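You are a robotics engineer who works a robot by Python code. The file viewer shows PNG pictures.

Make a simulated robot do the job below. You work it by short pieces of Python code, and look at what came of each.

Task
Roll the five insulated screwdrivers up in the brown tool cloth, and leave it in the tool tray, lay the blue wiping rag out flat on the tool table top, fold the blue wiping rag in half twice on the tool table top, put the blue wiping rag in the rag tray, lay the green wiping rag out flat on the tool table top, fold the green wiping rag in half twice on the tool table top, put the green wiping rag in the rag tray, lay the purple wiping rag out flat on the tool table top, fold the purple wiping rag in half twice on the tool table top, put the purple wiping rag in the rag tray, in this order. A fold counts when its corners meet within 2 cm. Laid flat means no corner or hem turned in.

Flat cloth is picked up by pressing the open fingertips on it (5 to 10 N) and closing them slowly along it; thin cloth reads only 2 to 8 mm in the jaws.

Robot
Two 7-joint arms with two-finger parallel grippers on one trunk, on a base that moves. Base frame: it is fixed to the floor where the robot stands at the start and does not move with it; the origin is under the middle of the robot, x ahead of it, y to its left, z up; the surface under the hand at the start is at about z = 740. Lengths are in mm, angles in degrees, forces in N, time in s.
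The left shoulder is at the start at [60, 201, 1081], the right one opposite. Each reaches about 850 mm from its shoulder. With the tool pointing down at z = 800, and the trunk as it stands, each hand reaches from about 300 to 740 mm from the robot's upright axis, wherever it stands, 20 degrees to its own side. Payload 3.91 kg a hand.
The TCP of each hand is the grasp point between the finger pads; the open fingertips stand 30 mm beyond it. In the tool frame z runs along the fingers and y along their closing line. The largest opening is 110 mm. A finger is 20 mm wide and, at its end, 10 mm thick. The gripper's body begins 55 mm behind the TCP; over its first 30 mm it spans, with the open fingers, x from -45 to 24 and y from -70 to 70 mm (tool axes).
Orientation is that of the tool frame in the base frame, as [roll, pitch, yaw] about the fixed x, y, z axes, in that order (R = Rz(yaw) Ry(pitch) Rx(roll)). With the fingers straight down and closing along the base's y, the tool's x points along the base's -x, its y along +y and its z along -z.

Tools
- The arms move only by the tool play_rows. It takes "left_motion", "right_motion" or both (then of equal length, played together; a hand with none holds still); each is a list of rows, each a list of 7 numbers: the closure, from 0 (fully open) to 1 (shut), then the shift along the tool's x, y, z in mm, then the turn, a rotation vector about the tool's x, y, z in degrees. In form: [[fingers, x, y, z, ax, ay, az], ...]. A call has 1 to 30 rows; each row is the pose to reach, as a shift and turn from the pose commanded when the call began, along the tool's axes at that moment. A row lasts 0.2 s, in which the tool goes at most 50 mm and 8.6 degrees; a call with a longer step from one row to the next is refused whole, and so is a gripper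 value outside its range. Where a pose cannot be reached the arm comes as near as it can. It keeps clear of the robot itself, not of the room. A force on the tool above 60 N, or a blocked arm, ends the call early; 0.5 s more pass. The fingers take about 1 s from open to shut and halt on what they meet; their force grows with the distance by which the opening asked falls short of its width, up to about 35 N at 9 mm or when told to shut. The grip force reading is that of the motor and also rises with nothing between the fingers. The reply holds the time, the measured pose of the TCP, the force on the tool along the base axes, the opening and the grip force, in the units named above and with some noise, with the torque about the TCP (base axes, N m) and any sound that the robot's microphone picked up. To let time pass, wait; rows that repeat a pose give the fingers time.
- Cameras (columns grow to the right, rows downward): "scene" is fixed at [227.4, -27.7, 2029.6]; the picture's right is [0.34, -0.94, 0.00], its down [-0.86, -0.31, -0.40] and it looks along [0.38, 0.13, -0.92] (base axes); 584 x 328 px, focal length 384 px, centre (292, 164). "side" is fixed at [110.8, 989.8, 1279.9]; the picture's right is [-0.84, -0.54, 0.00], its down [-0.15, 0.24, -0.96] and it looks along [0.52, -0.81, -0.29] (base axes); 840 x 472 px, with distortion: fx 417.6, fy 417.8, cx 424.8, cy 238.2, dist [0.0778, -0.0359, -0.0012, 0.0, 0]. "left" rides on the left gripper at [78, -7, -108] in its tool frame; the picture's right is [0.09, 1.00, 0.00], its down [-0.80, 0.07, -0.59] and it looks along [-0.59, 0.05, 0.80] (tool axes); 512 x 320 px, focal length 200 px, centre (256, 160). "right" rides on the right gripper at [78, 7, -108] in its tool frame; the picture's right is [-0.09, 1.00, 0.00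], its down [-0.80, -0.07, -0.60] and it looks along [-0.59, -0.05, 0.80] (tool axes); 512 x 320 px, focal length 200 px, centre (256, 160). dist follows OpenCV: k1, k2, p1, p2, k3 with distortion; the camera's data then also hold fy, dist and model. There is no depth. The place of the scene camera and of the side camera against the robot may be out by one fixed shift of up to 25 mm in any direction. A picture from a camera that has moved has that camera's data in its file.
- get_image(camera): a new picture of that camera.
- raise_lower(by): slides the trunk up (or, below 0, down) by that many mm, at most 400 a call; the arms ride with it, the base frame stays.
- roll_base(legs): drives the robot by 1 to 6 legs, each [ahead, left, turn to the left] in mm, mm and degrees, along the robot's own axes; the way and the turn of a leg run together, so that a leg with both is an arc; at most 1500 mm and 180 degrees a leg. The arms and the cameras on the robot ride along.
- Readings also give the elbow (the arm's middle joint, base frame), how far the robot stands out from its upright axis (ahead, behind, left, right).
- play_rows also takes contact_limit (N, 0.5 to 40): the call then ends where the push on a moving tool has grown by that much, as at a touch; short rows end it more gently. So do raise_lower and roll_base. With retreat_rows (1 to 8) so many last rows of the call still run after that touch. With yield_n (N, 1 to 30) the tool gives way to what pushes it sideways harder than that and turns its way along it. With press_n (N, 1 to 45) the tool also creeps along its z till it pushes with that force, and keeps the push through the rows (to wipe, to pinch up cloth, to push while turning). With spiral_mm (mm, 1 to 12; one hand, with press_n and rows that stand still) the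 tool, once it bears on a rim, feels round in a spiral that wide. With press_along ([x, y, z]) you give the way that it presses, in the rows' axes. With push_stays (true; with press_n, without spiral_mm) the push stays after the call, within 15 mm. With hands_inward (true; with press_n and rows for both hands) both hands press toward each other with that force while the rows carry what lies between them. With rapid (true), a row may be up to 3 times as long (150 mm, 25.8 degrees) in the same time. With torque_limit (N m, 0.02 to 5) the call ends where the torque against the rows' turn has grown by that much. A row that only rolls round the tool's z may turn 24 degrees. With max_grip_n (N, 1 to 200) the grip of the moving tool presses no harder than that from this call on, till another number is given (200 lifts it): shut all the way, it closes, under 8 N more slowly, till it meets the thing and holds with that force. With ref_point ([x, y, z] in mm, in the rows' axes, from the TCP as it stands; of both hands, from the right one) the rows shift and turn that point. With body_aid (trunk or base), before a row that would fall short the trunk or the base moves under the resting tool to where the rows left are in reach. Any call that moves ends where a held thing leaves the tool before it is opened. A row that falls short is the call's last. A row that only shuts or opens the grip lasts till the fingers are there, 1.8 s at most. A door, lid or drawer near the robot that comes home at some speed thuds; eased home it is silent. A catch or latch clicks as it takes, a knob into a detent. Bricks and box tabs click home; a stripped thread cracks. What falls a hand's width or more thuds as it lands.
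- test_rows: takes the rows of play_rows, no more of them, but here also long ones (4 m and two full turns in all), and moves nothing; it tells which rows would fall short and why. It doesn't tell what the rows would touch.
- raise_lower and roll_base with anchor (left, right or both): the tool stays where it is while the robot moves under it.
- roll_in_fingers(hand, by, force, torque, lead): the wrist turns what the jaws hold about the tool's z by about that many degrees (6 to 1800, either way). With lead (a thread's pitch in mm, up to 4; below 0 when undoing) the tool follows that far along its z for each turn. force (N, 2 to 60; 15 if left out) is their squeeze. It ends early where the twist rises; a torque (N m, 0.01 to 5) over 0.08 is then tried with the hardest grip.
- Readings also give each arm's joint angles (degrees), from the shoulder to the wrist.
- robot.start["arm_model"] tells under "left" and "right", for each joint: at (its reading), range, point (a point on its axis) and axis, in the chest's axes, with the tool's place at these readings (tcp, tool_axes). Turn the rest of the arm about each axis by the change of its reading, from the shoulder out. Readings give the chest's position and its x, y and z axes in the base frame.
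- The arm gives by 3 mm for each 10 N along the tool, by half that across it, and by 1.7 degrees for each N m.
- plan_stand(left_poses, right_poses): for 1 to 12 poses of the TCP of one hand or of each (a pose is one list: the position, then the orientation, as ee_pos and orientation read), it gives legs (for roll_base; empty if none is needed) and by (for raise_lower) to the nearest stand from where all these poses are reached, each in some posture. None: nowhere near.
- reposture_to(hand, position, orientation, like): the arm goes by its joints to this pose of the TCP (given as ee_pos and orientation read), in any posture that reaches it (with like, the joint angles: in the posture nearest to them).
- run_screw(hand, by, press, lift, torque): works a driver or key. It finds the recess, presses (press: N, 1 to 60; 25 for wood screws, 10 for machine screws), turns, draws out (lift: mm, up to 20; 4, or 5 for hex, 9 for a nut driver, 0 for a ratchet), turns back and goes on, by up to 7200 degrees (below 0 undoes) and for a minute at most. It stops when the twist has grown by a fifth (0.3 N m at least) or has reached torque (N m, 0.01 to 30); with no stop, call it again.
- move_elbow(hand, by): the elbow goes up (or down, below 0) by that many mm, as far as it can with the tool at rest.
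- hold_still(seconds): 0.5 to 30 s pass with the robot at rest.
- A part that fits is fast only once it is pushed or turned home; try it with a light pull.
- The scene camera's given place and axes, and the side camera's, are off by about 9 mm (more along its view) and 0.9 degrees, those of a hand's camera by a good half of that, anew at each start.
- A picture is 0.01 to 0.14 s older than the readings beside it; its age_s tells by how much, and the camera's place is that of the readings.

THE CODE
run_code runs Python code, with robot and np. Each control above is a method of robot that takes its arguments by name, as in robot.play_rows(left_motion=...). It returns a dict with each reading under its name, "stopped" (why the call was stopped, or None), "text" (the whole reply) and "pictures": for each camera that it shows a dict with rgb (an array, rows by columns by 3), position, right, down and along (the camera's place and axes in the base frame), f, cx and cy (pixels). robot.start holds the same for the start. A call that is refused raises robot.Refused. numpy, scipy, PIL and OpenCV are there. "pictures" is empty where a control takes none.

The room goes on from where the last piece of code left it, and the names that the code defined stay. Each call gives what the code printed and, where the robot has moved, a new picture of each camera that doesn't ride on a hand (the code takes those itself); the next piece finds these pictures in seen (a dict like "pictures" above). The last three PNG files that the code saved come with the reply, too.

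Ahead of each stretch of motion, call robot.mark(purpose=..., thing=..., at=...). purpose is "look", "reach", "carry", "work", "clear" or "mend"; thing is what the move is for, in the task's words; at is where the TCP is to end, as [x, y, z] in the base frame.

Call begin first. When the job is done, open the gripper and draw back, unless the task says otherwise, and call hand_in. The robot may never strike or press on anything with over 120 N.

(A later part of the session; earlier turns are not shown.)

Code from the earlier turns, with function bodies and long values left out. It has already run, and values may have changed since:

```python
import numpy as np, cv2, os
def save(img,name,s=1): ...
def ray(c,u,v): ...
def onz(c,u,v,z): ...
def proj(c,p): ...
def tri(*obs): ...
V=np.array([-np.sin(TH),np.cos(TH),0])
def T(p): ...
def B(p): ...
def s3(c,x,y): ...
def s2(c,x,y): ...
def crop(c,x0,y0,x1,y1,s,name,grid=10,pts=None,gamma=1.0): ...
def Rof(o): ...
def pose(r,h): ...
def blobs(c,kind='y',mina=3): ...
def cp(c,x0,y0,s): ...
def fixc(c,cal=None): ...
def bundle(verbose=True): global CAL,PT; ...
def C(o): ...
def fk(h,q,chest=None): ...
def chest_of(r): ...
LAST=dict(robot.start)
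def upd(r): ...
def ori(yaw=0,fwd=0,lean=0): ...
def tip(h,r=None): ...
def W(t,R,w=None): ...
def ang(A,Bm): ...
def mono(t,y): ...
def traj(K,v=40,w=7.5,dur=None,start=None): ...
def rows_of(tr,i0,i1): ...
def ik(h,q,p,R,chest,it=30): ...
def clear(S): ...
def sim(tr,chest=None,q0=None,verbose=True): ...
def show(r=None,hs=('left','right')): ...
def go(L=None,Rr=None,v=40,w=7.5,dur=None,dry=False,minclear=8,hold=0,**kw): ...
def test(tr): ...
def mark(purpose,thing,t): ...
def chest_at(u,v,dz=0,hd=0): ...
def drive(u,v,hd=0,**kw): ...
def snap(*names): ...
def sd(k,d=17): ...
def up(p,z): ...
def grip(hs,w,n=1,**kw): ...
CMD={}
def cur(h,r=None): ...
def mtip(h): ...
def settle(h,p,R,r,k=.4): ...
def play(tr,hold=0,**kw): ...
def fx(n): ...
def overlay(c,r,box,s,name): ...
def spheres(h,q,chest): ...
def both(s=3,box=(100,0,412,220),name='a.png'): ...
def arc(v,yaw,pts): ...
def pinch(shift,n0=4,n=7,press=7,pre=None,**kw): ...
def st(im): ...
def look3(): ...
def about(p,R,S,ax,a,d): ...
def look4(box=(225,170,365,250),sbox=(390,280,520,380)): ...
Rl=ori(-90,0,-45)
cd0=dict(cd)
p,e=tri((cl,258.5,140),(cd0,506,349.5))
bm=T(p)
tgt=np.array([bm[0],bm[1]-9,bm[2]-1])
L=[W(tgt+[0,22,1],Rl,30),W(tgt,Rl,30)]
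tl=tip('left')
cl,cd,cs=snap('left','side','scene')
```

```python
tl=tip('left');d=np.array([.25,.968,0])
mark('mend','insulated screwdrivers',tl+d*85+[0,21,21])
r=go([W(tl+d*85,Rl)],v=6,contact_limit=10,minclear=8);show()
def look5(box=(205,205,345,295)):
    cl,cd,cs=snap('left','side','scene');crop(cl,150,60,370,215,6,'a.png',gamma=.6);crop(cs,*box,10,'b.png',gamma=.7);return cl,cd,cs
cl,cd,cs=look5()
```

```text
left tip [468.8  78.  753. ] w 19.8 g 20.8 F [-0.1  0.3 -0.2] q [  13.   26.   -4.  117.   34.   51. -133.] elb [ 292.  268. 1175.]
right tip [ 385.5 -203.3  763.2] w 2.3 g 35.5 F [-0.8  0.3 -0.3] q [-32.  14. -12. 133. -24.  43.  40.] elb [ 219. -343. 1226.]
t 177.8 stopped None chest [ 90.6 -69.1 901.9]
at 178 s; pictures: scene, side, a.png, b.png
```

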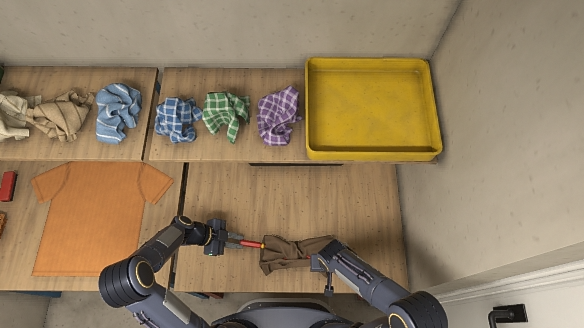

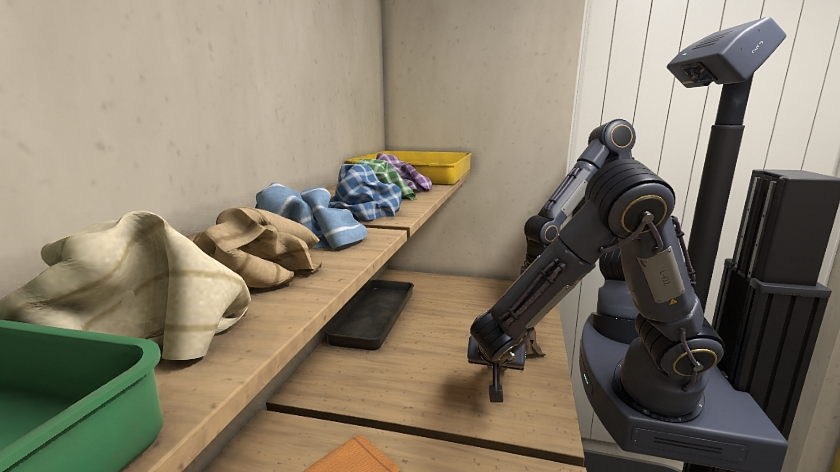

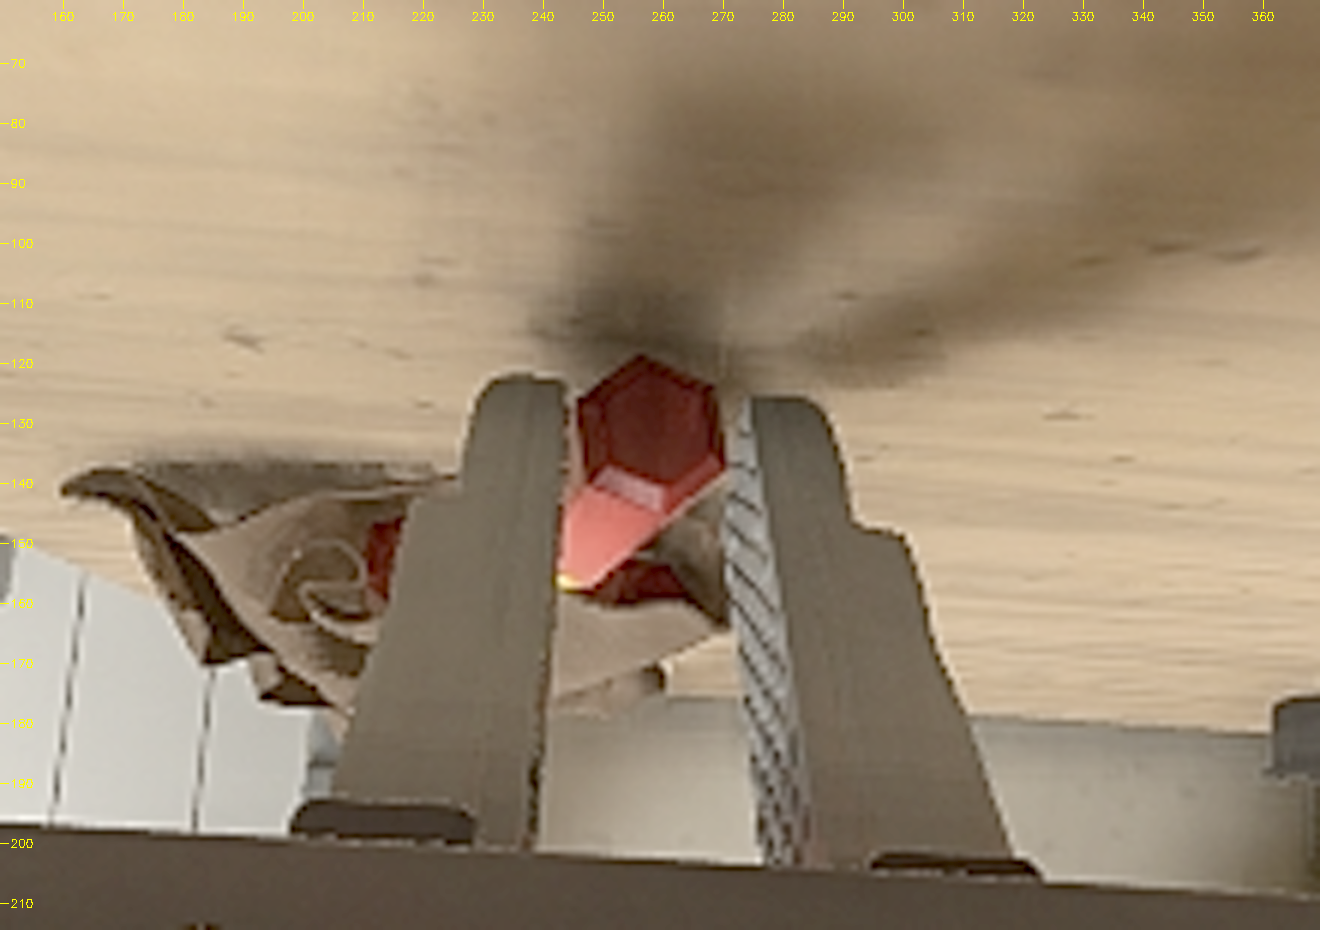

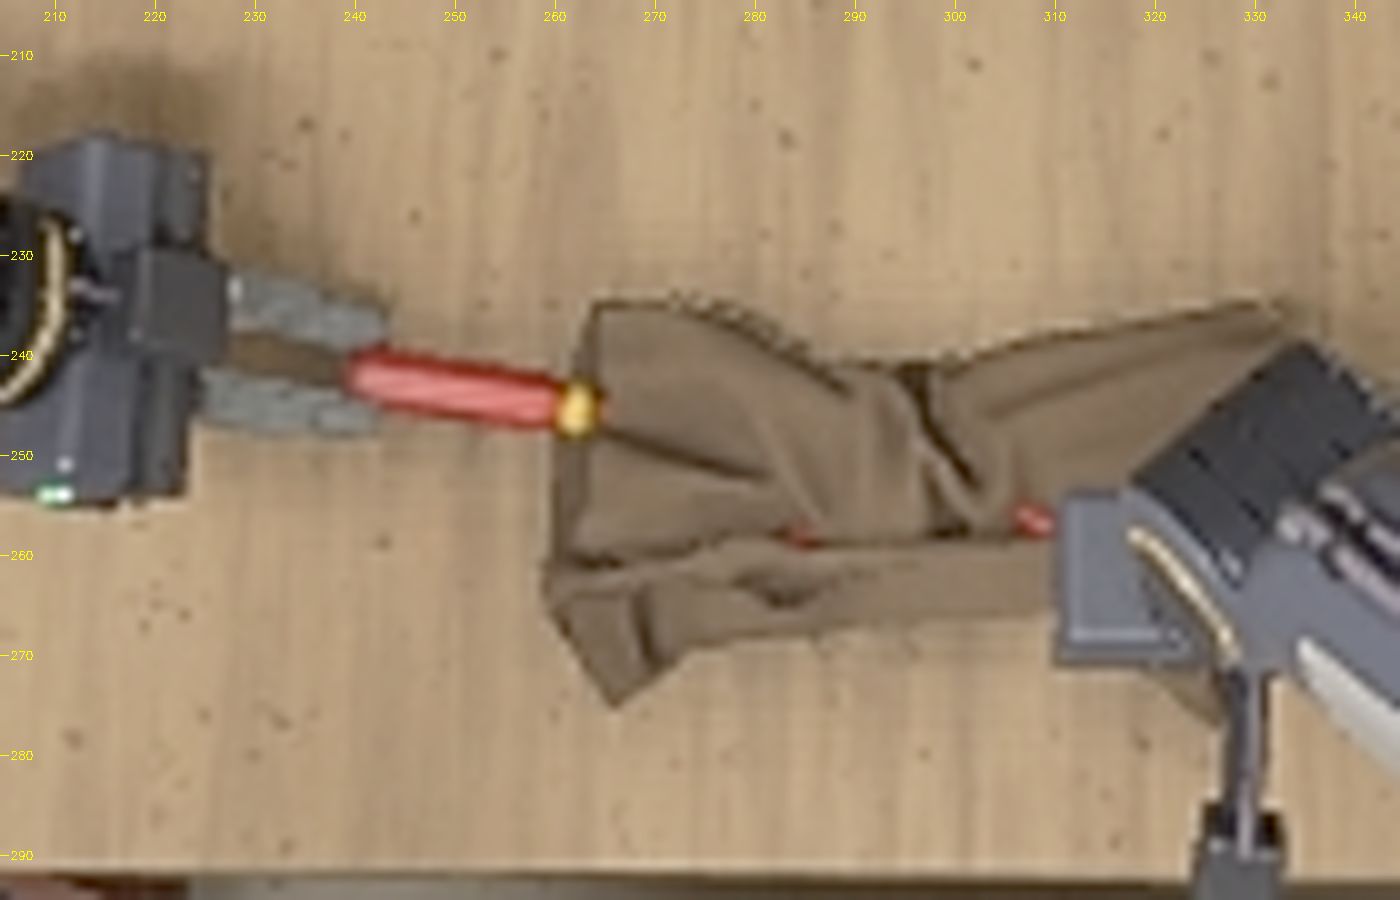

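```python
tl=tip('left')
L=[W(tl+[22,112,2],Rl),W([550,232,770],Rl),W([600,240,753],Rl)]
go(L,v=[16,25,16],dry=True)
mark('mend','insulated screwdrivers',[600,261,774])
r=go(L,v=[16,25,16],minclear=8);show(hs=['left'])
grip('left',32,max_grip_n=200)
L=[W([598,252,782],Rl,32),W([480,140,790],Rl,32),W([432,50,758],Rl,31)]
r=go(L,v=[20,35,25],minclear=8);show(hs=['left'])
cl,cd,cs=look5((175,185,345,295))
```

```text
sim left rows 15 clear (33, 'cam-table', 15) ikerr 0.2 q [  23.   44.   -9.   71.   28.   80. -130.] elbow [ 364.  305. 1096.]
 arms (243, 'body/body', 0)
left tip [598.1 237.7 752.3] w 19.8 g 20.5 F [ 0.5  0.6 -0.6] q [  24.   44.   -9.   72.   28.   80. -130.] elb [ 364.  302. 1097.]
t 181.0 stopped None chest [ 90.8 -68.9 902.3]
left tip [435.5  49.6 759. ] w 31.6 g 0.1 F [-0.3  0.   0.2] q [  11.   22.   -3.  125.   37.   45. -133.] elb [ 275.  265. 1188.]
t 184.8 stopped None chest [ 90.6 -69.1 901.9]
at 185 s; pictures: scene, side, a.png, b.png
```

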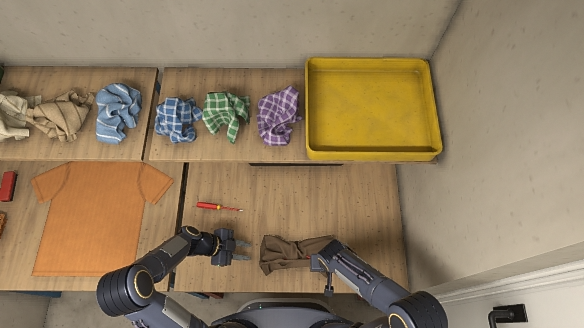

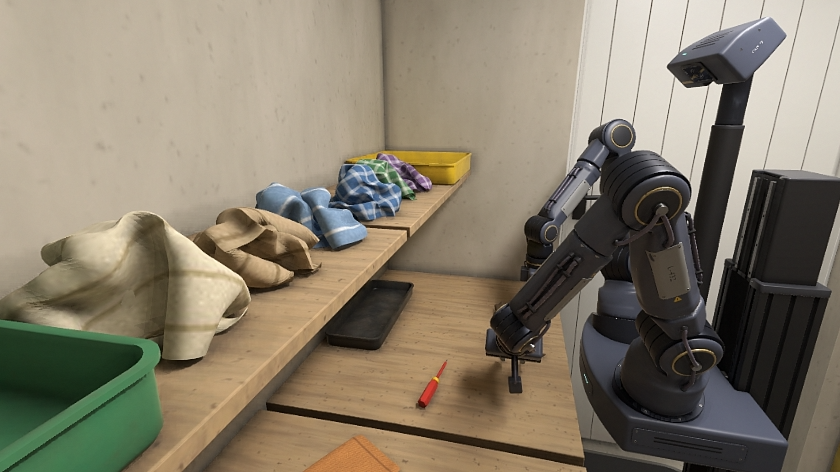

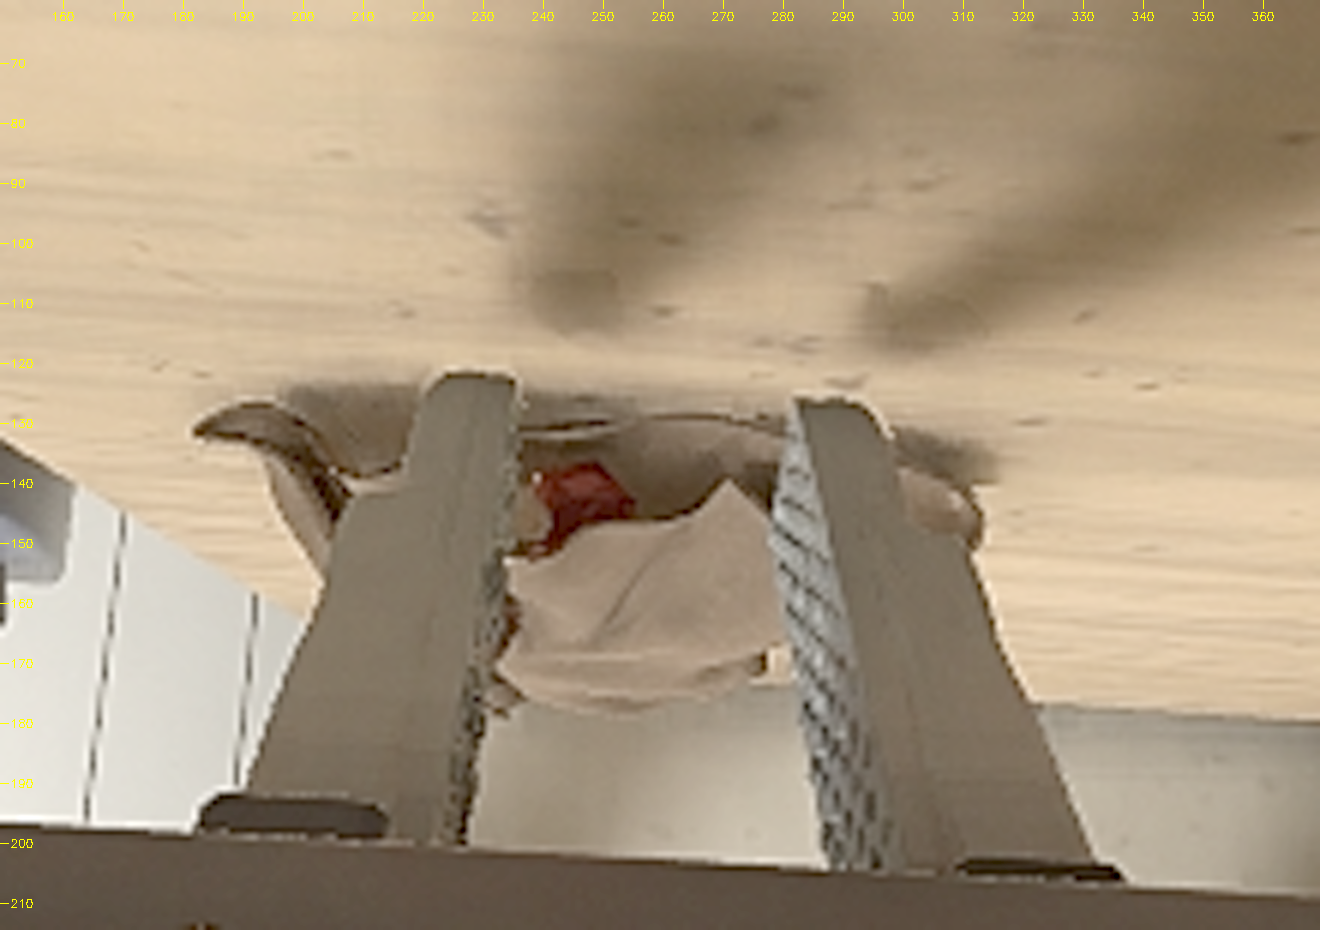

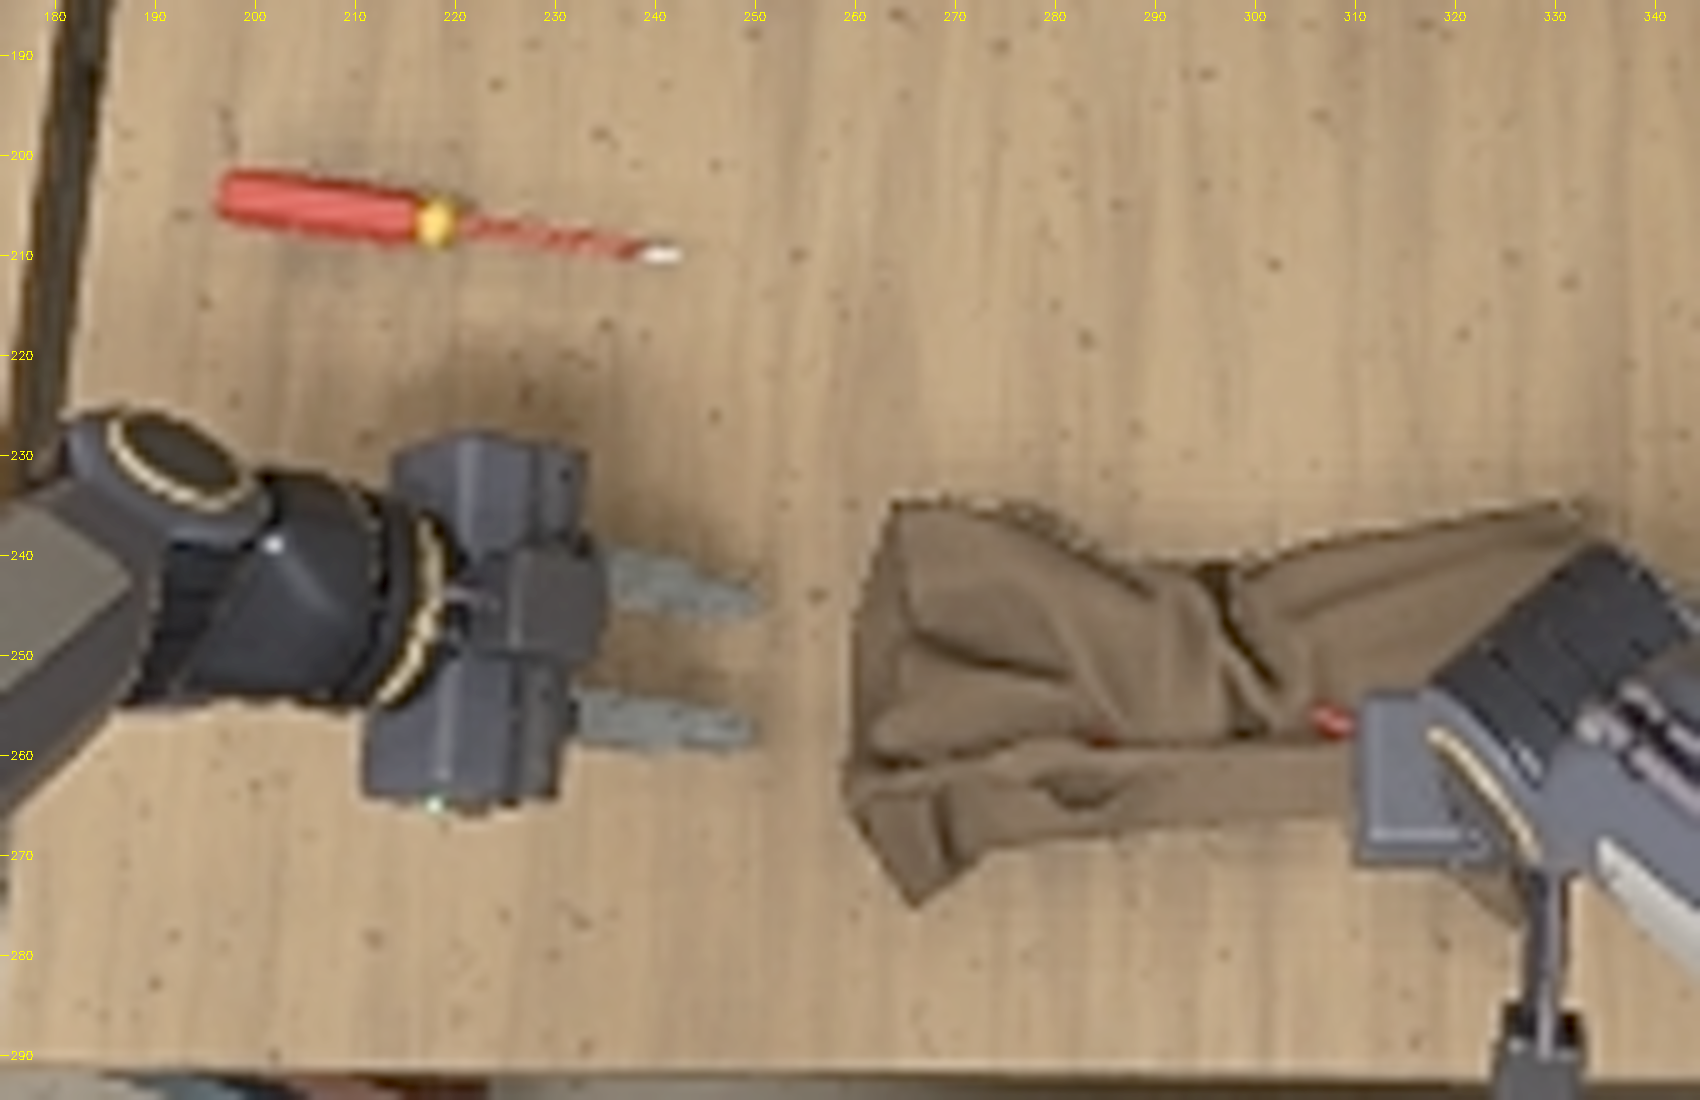

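```python
o,d=ray(cl,247,144.5)
for v_ in(-10,-20,-30): p=o+d*(v_-o@V)/(d@V);print(T(p),np.linalg.norm(p-o),20.5*cl['f']/np.linalg.norm(p-o))
L=[W([426,12,755],Rl,30),W([424,-30,754],Rl,30)]
mark('mend','insulated screwdrivers',[424,-9,775])
r=go(L,v=[14,7],minclear=8,contact_limit=6);show(hs=['left'])
cl,cd,cs=look5((225,215,345,295))
```

```text
[427.9 -10.  751.2] 205.61895261122623 19.889946661350276
[427.9 -20.  748.9] 215.87628166586222 18.944878837269393
[427.9 -30.  746.6] 226.1336107204982 18.085546801156166
left tip [424.5 -28.5 753.1] w 29.8 g 0.1 F [-0.3  0.2 -0.3] q [   2.   26.    3.  130.   47.   33. -132.] elb [ 295.  243. 1182.]
t 188.4 stopped None chest [ 90.6 -69.1 901.8]
at 189 s; pictures: scene, side, a.png, b.png
```

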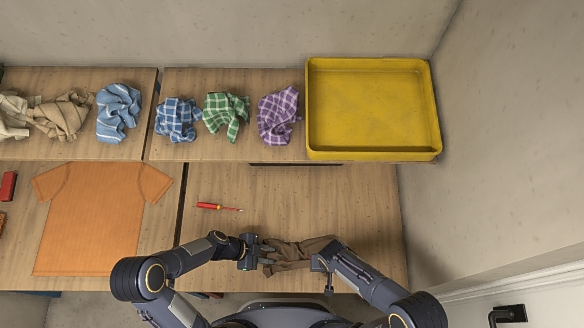

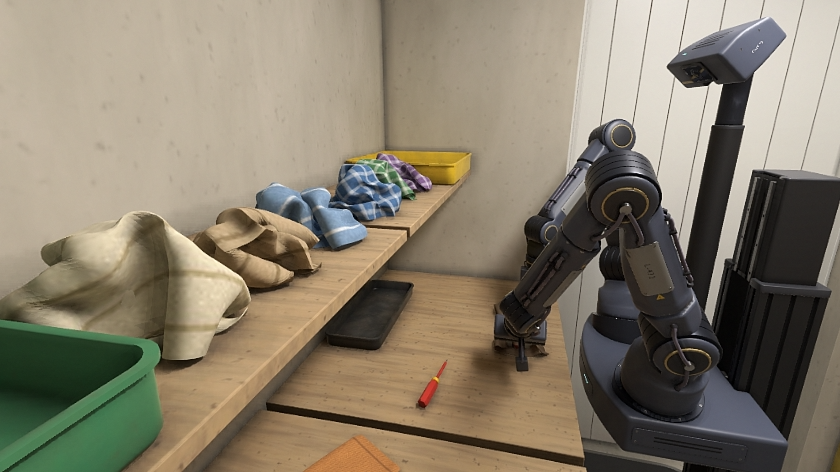

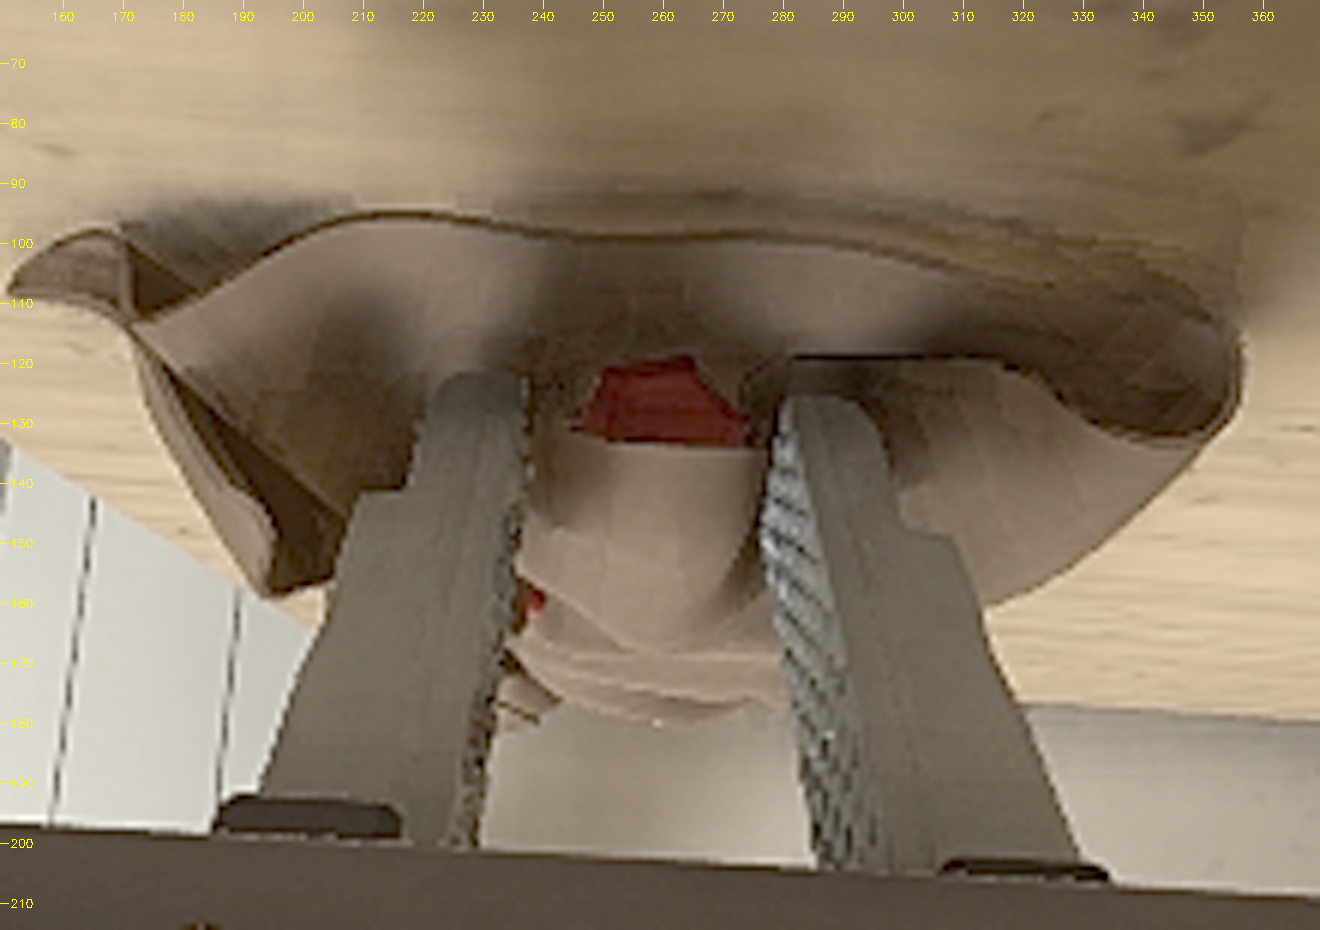

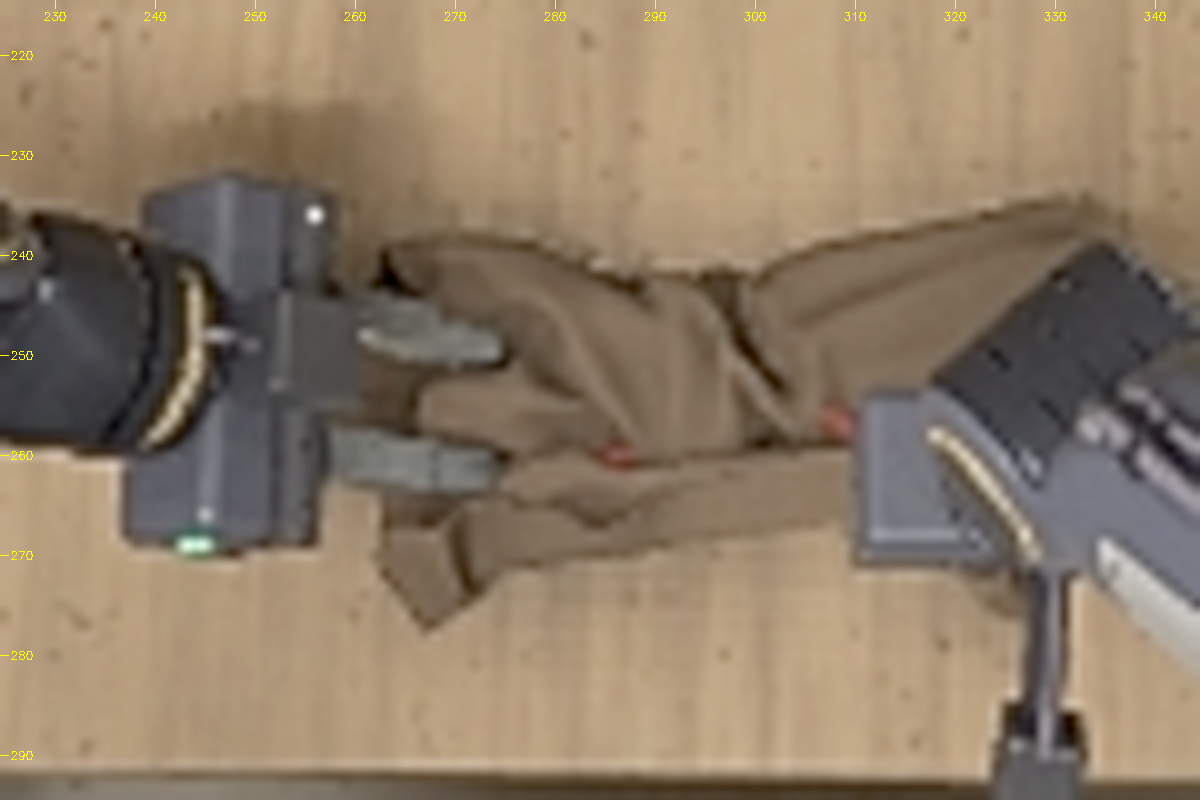

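```python
print(T(onz(cs,266,254,762)))
mark('mend','brown tool cloth',[426,15,776])
r=go([W([426,-7,755],Rl,30),W([426,-7,755],Rl,0)],v=10,dur=[0,5],hold=2,minclear=8,max_grip_n=12);show(hs=['left'])
cl,cd,cs=look5((225,215,345,295))
```

```text
[427.4  -6.5 762. ]
left tip [426.6  -7.2 754. ] w 3.7 g 11.7 F [ 0.  -0.8  0. ] q [   5.   25.    1.  129.   44.   36. -132.] elb [ 292.  249. 1184.]
t 193.0 stopped None chest [ 90.6 -69.1 901.8]
at 193 s; pictures: scene, side, a.png, b.png
```

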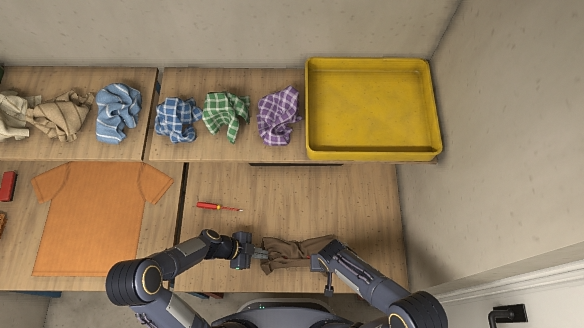

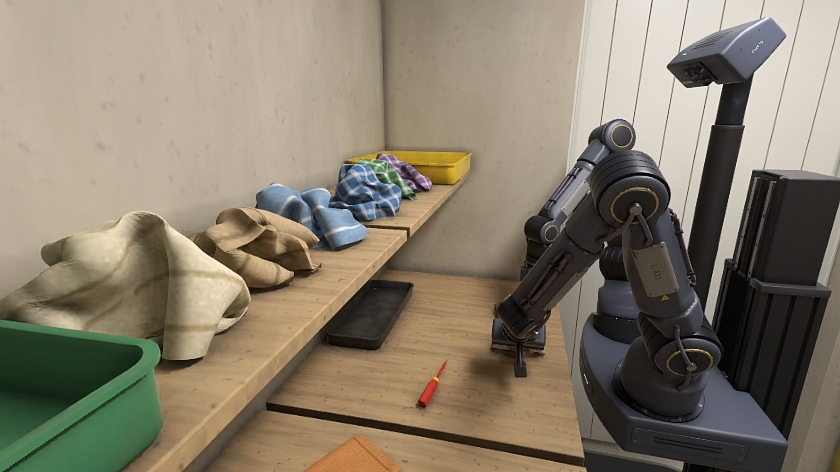

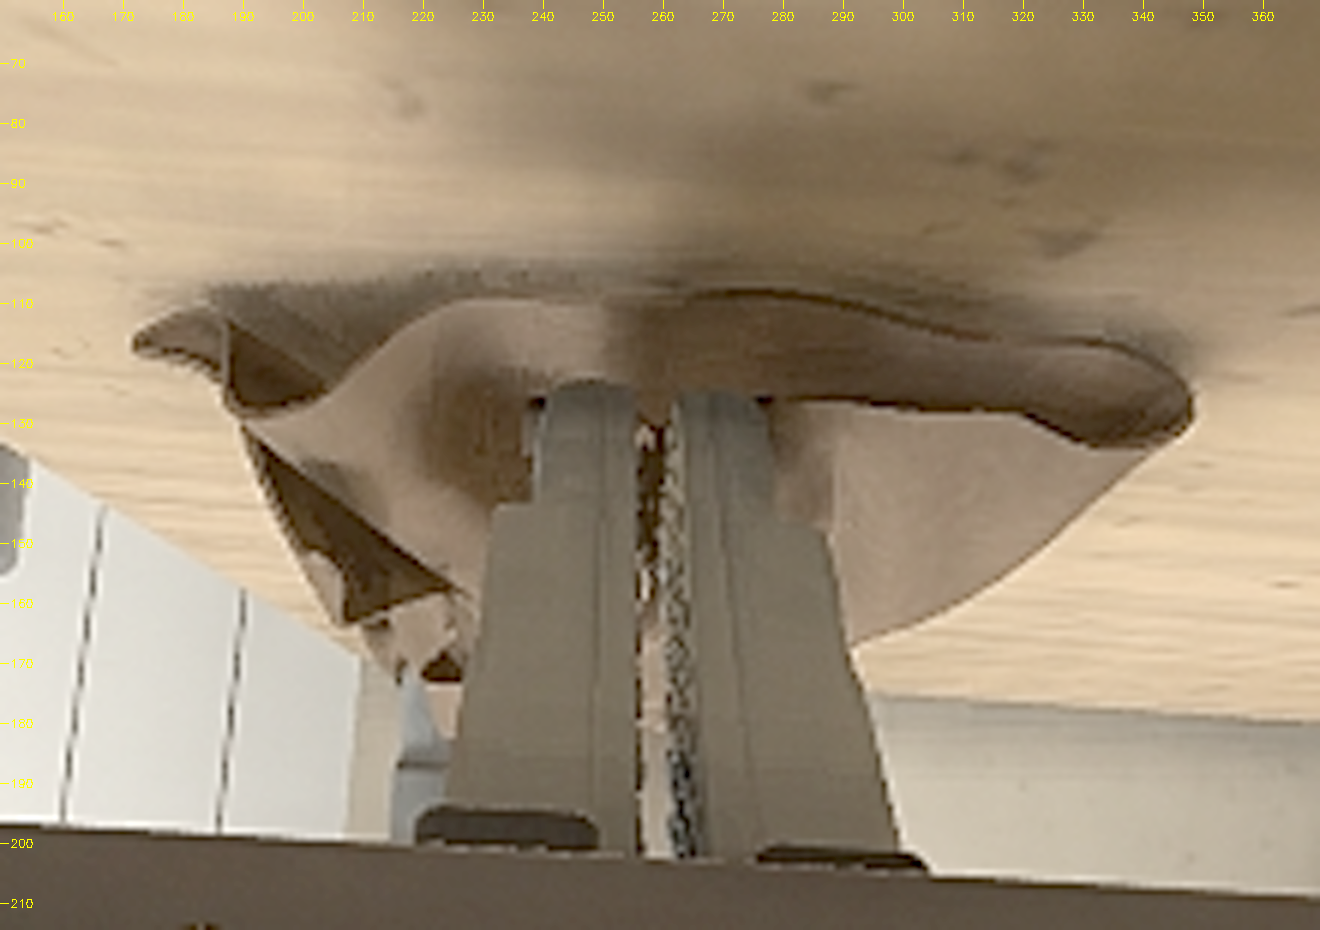

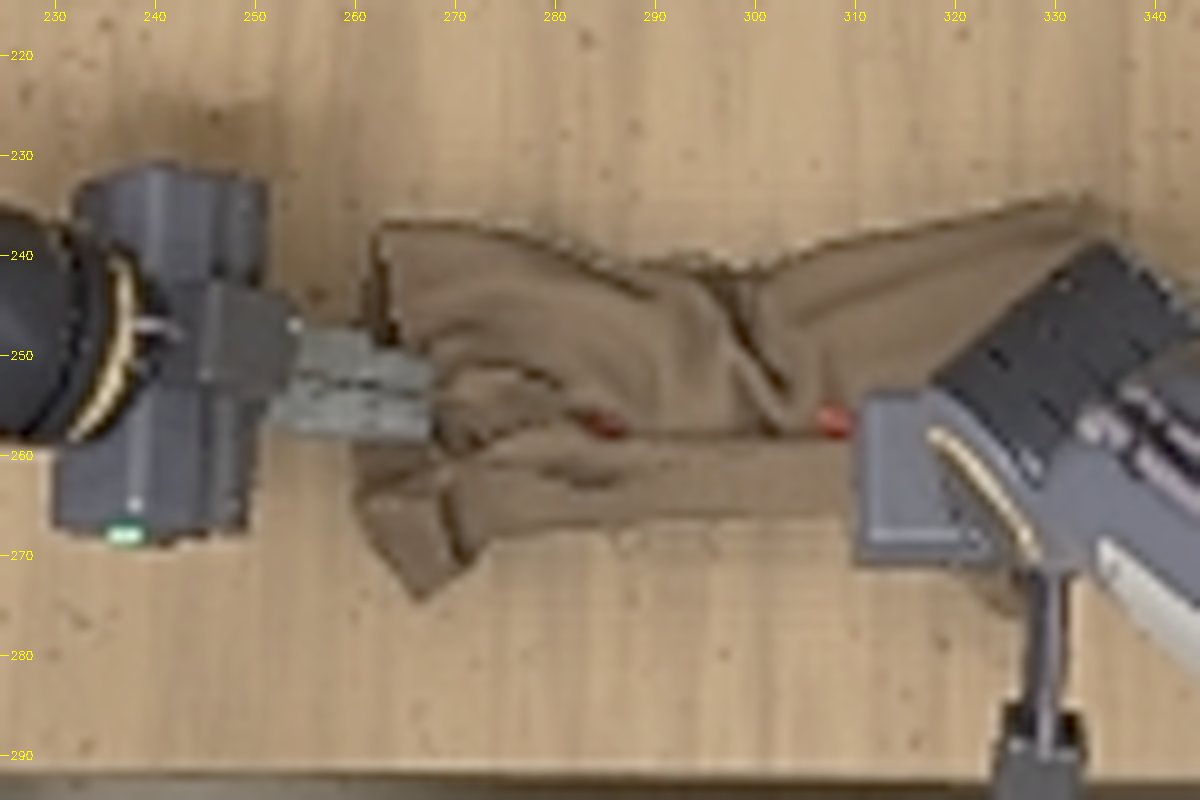

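```python
mark('mend','brown tool cloth',[545,-15,835])
L=[W([440,-12,790],ori(-90,0,-38)),W([490,-25,818],ori(-90,0,-28)),W([545,-25,810],ori(-90,0,-22))]
r=go(L,v=11,minclear=10,max_grip_n=200);show()
cl,cd,cs=look5((205,175,345,295));crop(cd,440,290,570,380,10,'c.png',gamma=.6)
```

```text
left tip [545.6 -25.7 811.2] w 3.0 g 35.0 F [-1.7 -2.6 -1.5] q [-24.  30. -11.  99.  10.  51. -82.] elb [ 304.  168. 1202.]
right tip [ 387.7 -203.9  763.6] w 2.3 g 35.1 F [2.3 1.9 0.8] q [-32.  14. -12. 133. -24.  43.  40.] elb [ 219. -343. 1224.]
t 196.8 stopped None chest [ 90.6 -69.3 902.4]
at 197 s; pictures: scene, side, a.png, b.png, c.png
```

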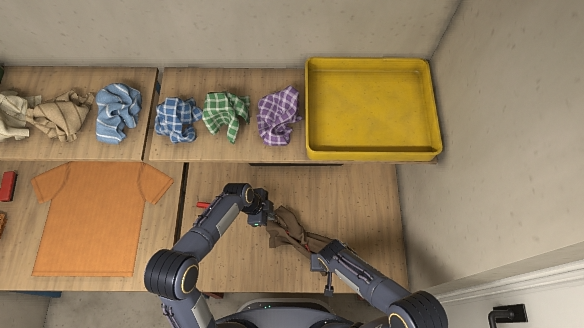

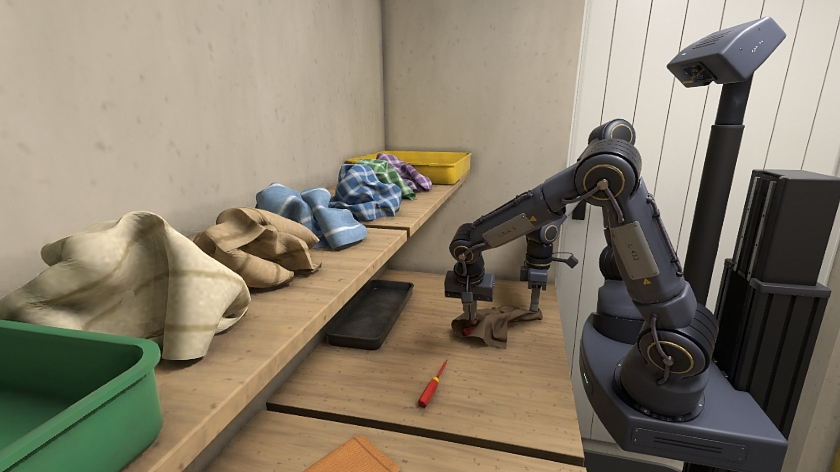

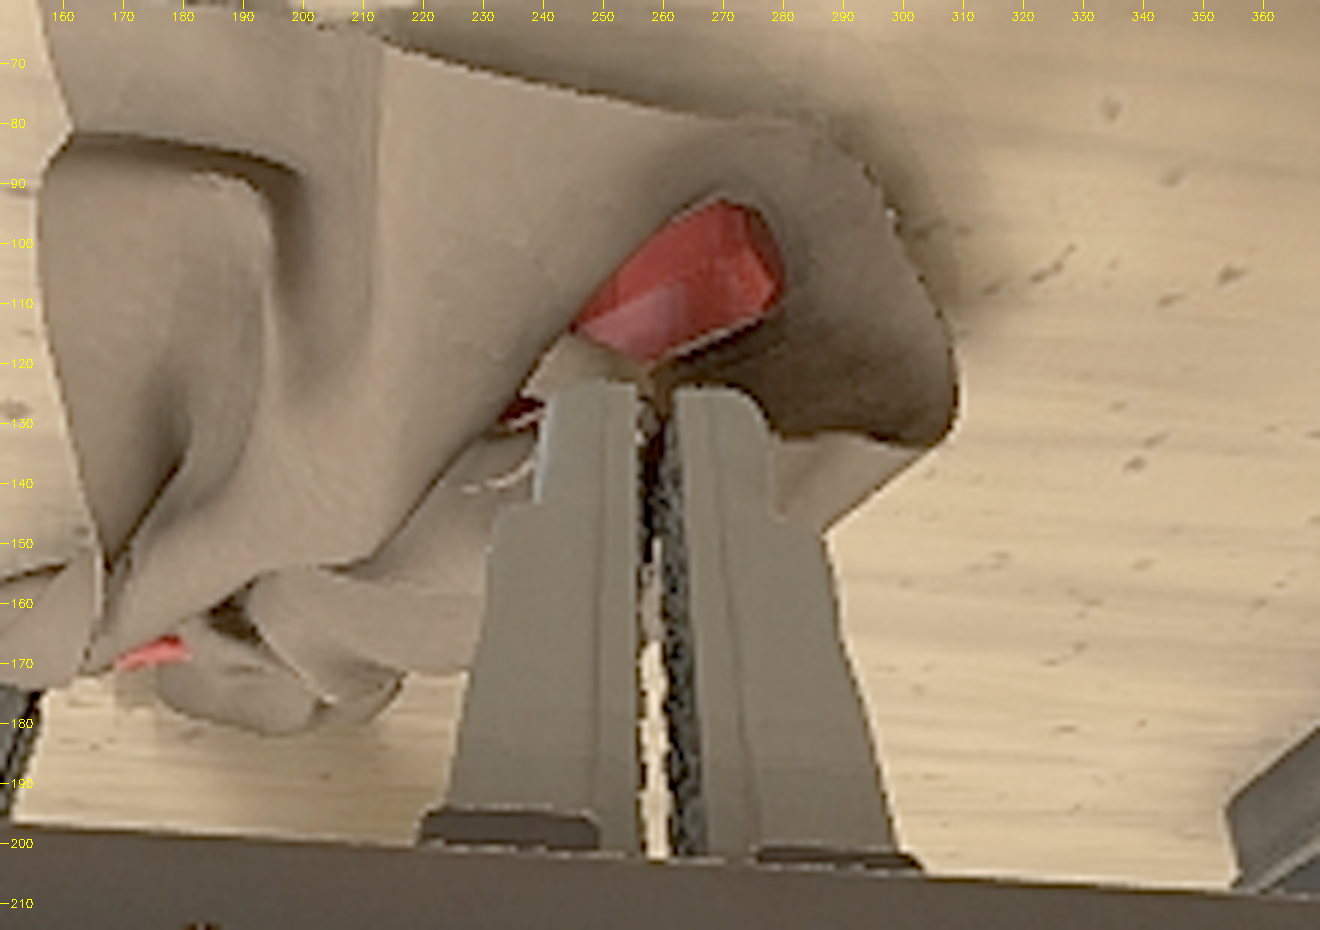

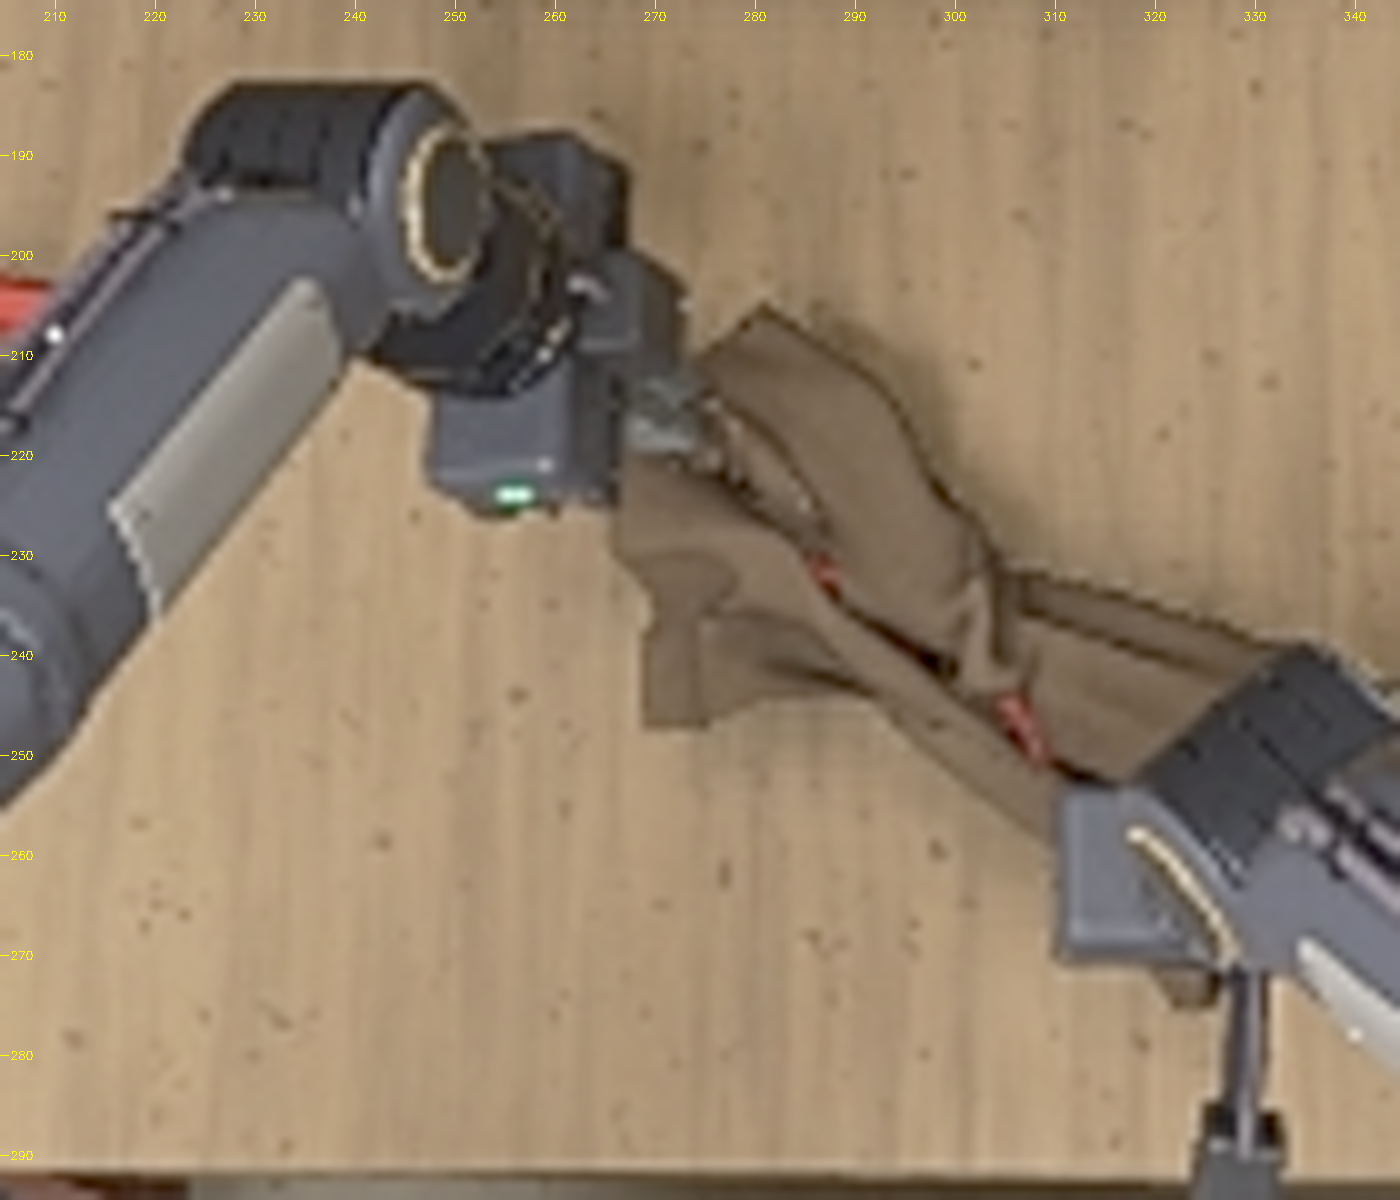

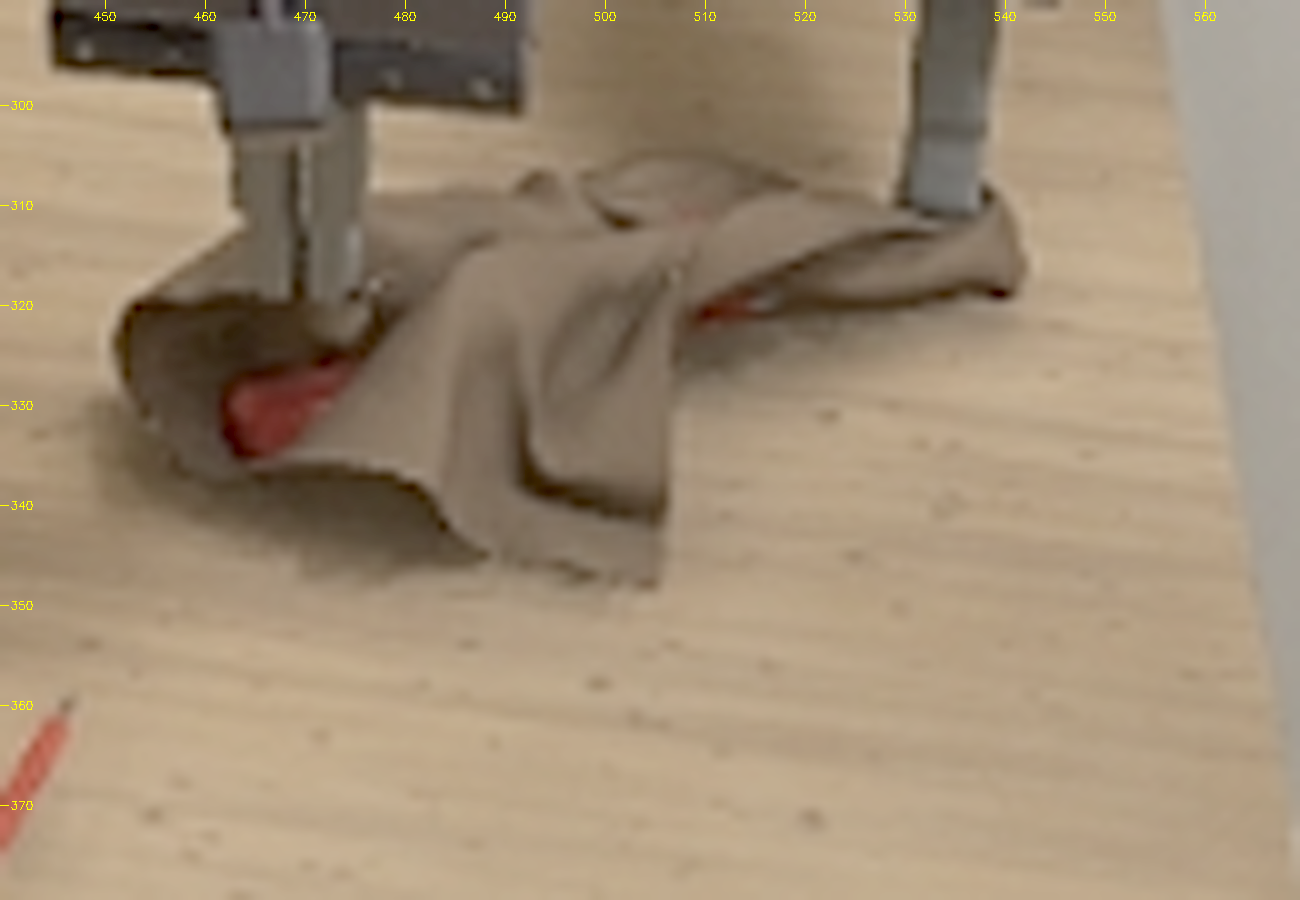

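```python
for h in('left','right'): CMD[h]=cur(h,LAST)
L=[W([515,-50,808],ori(-90,0,-15)),W([492,-85,790],ori(-90,0,-5))]
go(L,v=11,dry=True)
mark('mend','brown tool cloth',[492,-82,820])
r=go(L,v=11,minclear=10);show()
L=[W([492,-85,794],ori(-90,0,-5),36),W([510,-55,830],ori(-80,0,-12),36),W([545,15,810],ori(-110,0,-25),32)]
go(L,v=[10,20,25],dur=[3,0,0],dry=True)
r=go(L,v=[10,20,25],dur=[3,0,0],minclear=10);show()
cl,cd,cs=look5((205,175,345,295));crop(cd,440,290,570,380,10,'c.png',gamma=.6)
```

```text
sim left rows 10 clear (47, 'wrist-shelf', 0) ikerr 0.2 q [-47.  37. -17. 101.  -3.  52. -56.] elbow [ 288.   87. 1206.]
 arms (23, 'body/body', 10)
left tip [492.  -84.5 787.9] w 3.0 g 35.3 F [ 0.3  0.6 -0.9] q [-46.  37. -17. 101.  -4.  51. -56.] elb [ 290.   87. 1207.]
right tip [ 385.6 -204.4  764.1] w 2.3 g 34.4 F [ 0.5  0.2 -0.3] q [-32.  14. -12. 133. -24.  43.  40.] elb [ 219. -343. 1224.]
t 199.4 stopped None chest [ 90.6 -69.5 902.4]
 sim left rows 11 clear (51, 'wrist-shelf', 9) ikerr 0.2 q [ -14.   28.   -7.  101.   10.   52. -109.] elbow [ 300.  200. 1196.]
 arms (24, 'body/body', 0)
left tip [544.5  16.1 811.7] w 31.1 g 0.1 F [0.2 0.2 0.5] q [ -15.   27.   -8.  101.   11.   52. -110.] elb [ 297.  200. 1197.]
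right tip [ 385.7 -204.2  764.1] w 2.3 g 35.6 F [-0.2  0.8 -0.4] q [-32.  14. -12. 133. -24.  43.  40.] elb [ 219. -343. 1224.]
t 203.3 stopped None chest [ 90.7 -69.2 902.3]
at 204 s; pictures: scene, side, a.png, b.png, c.png
```

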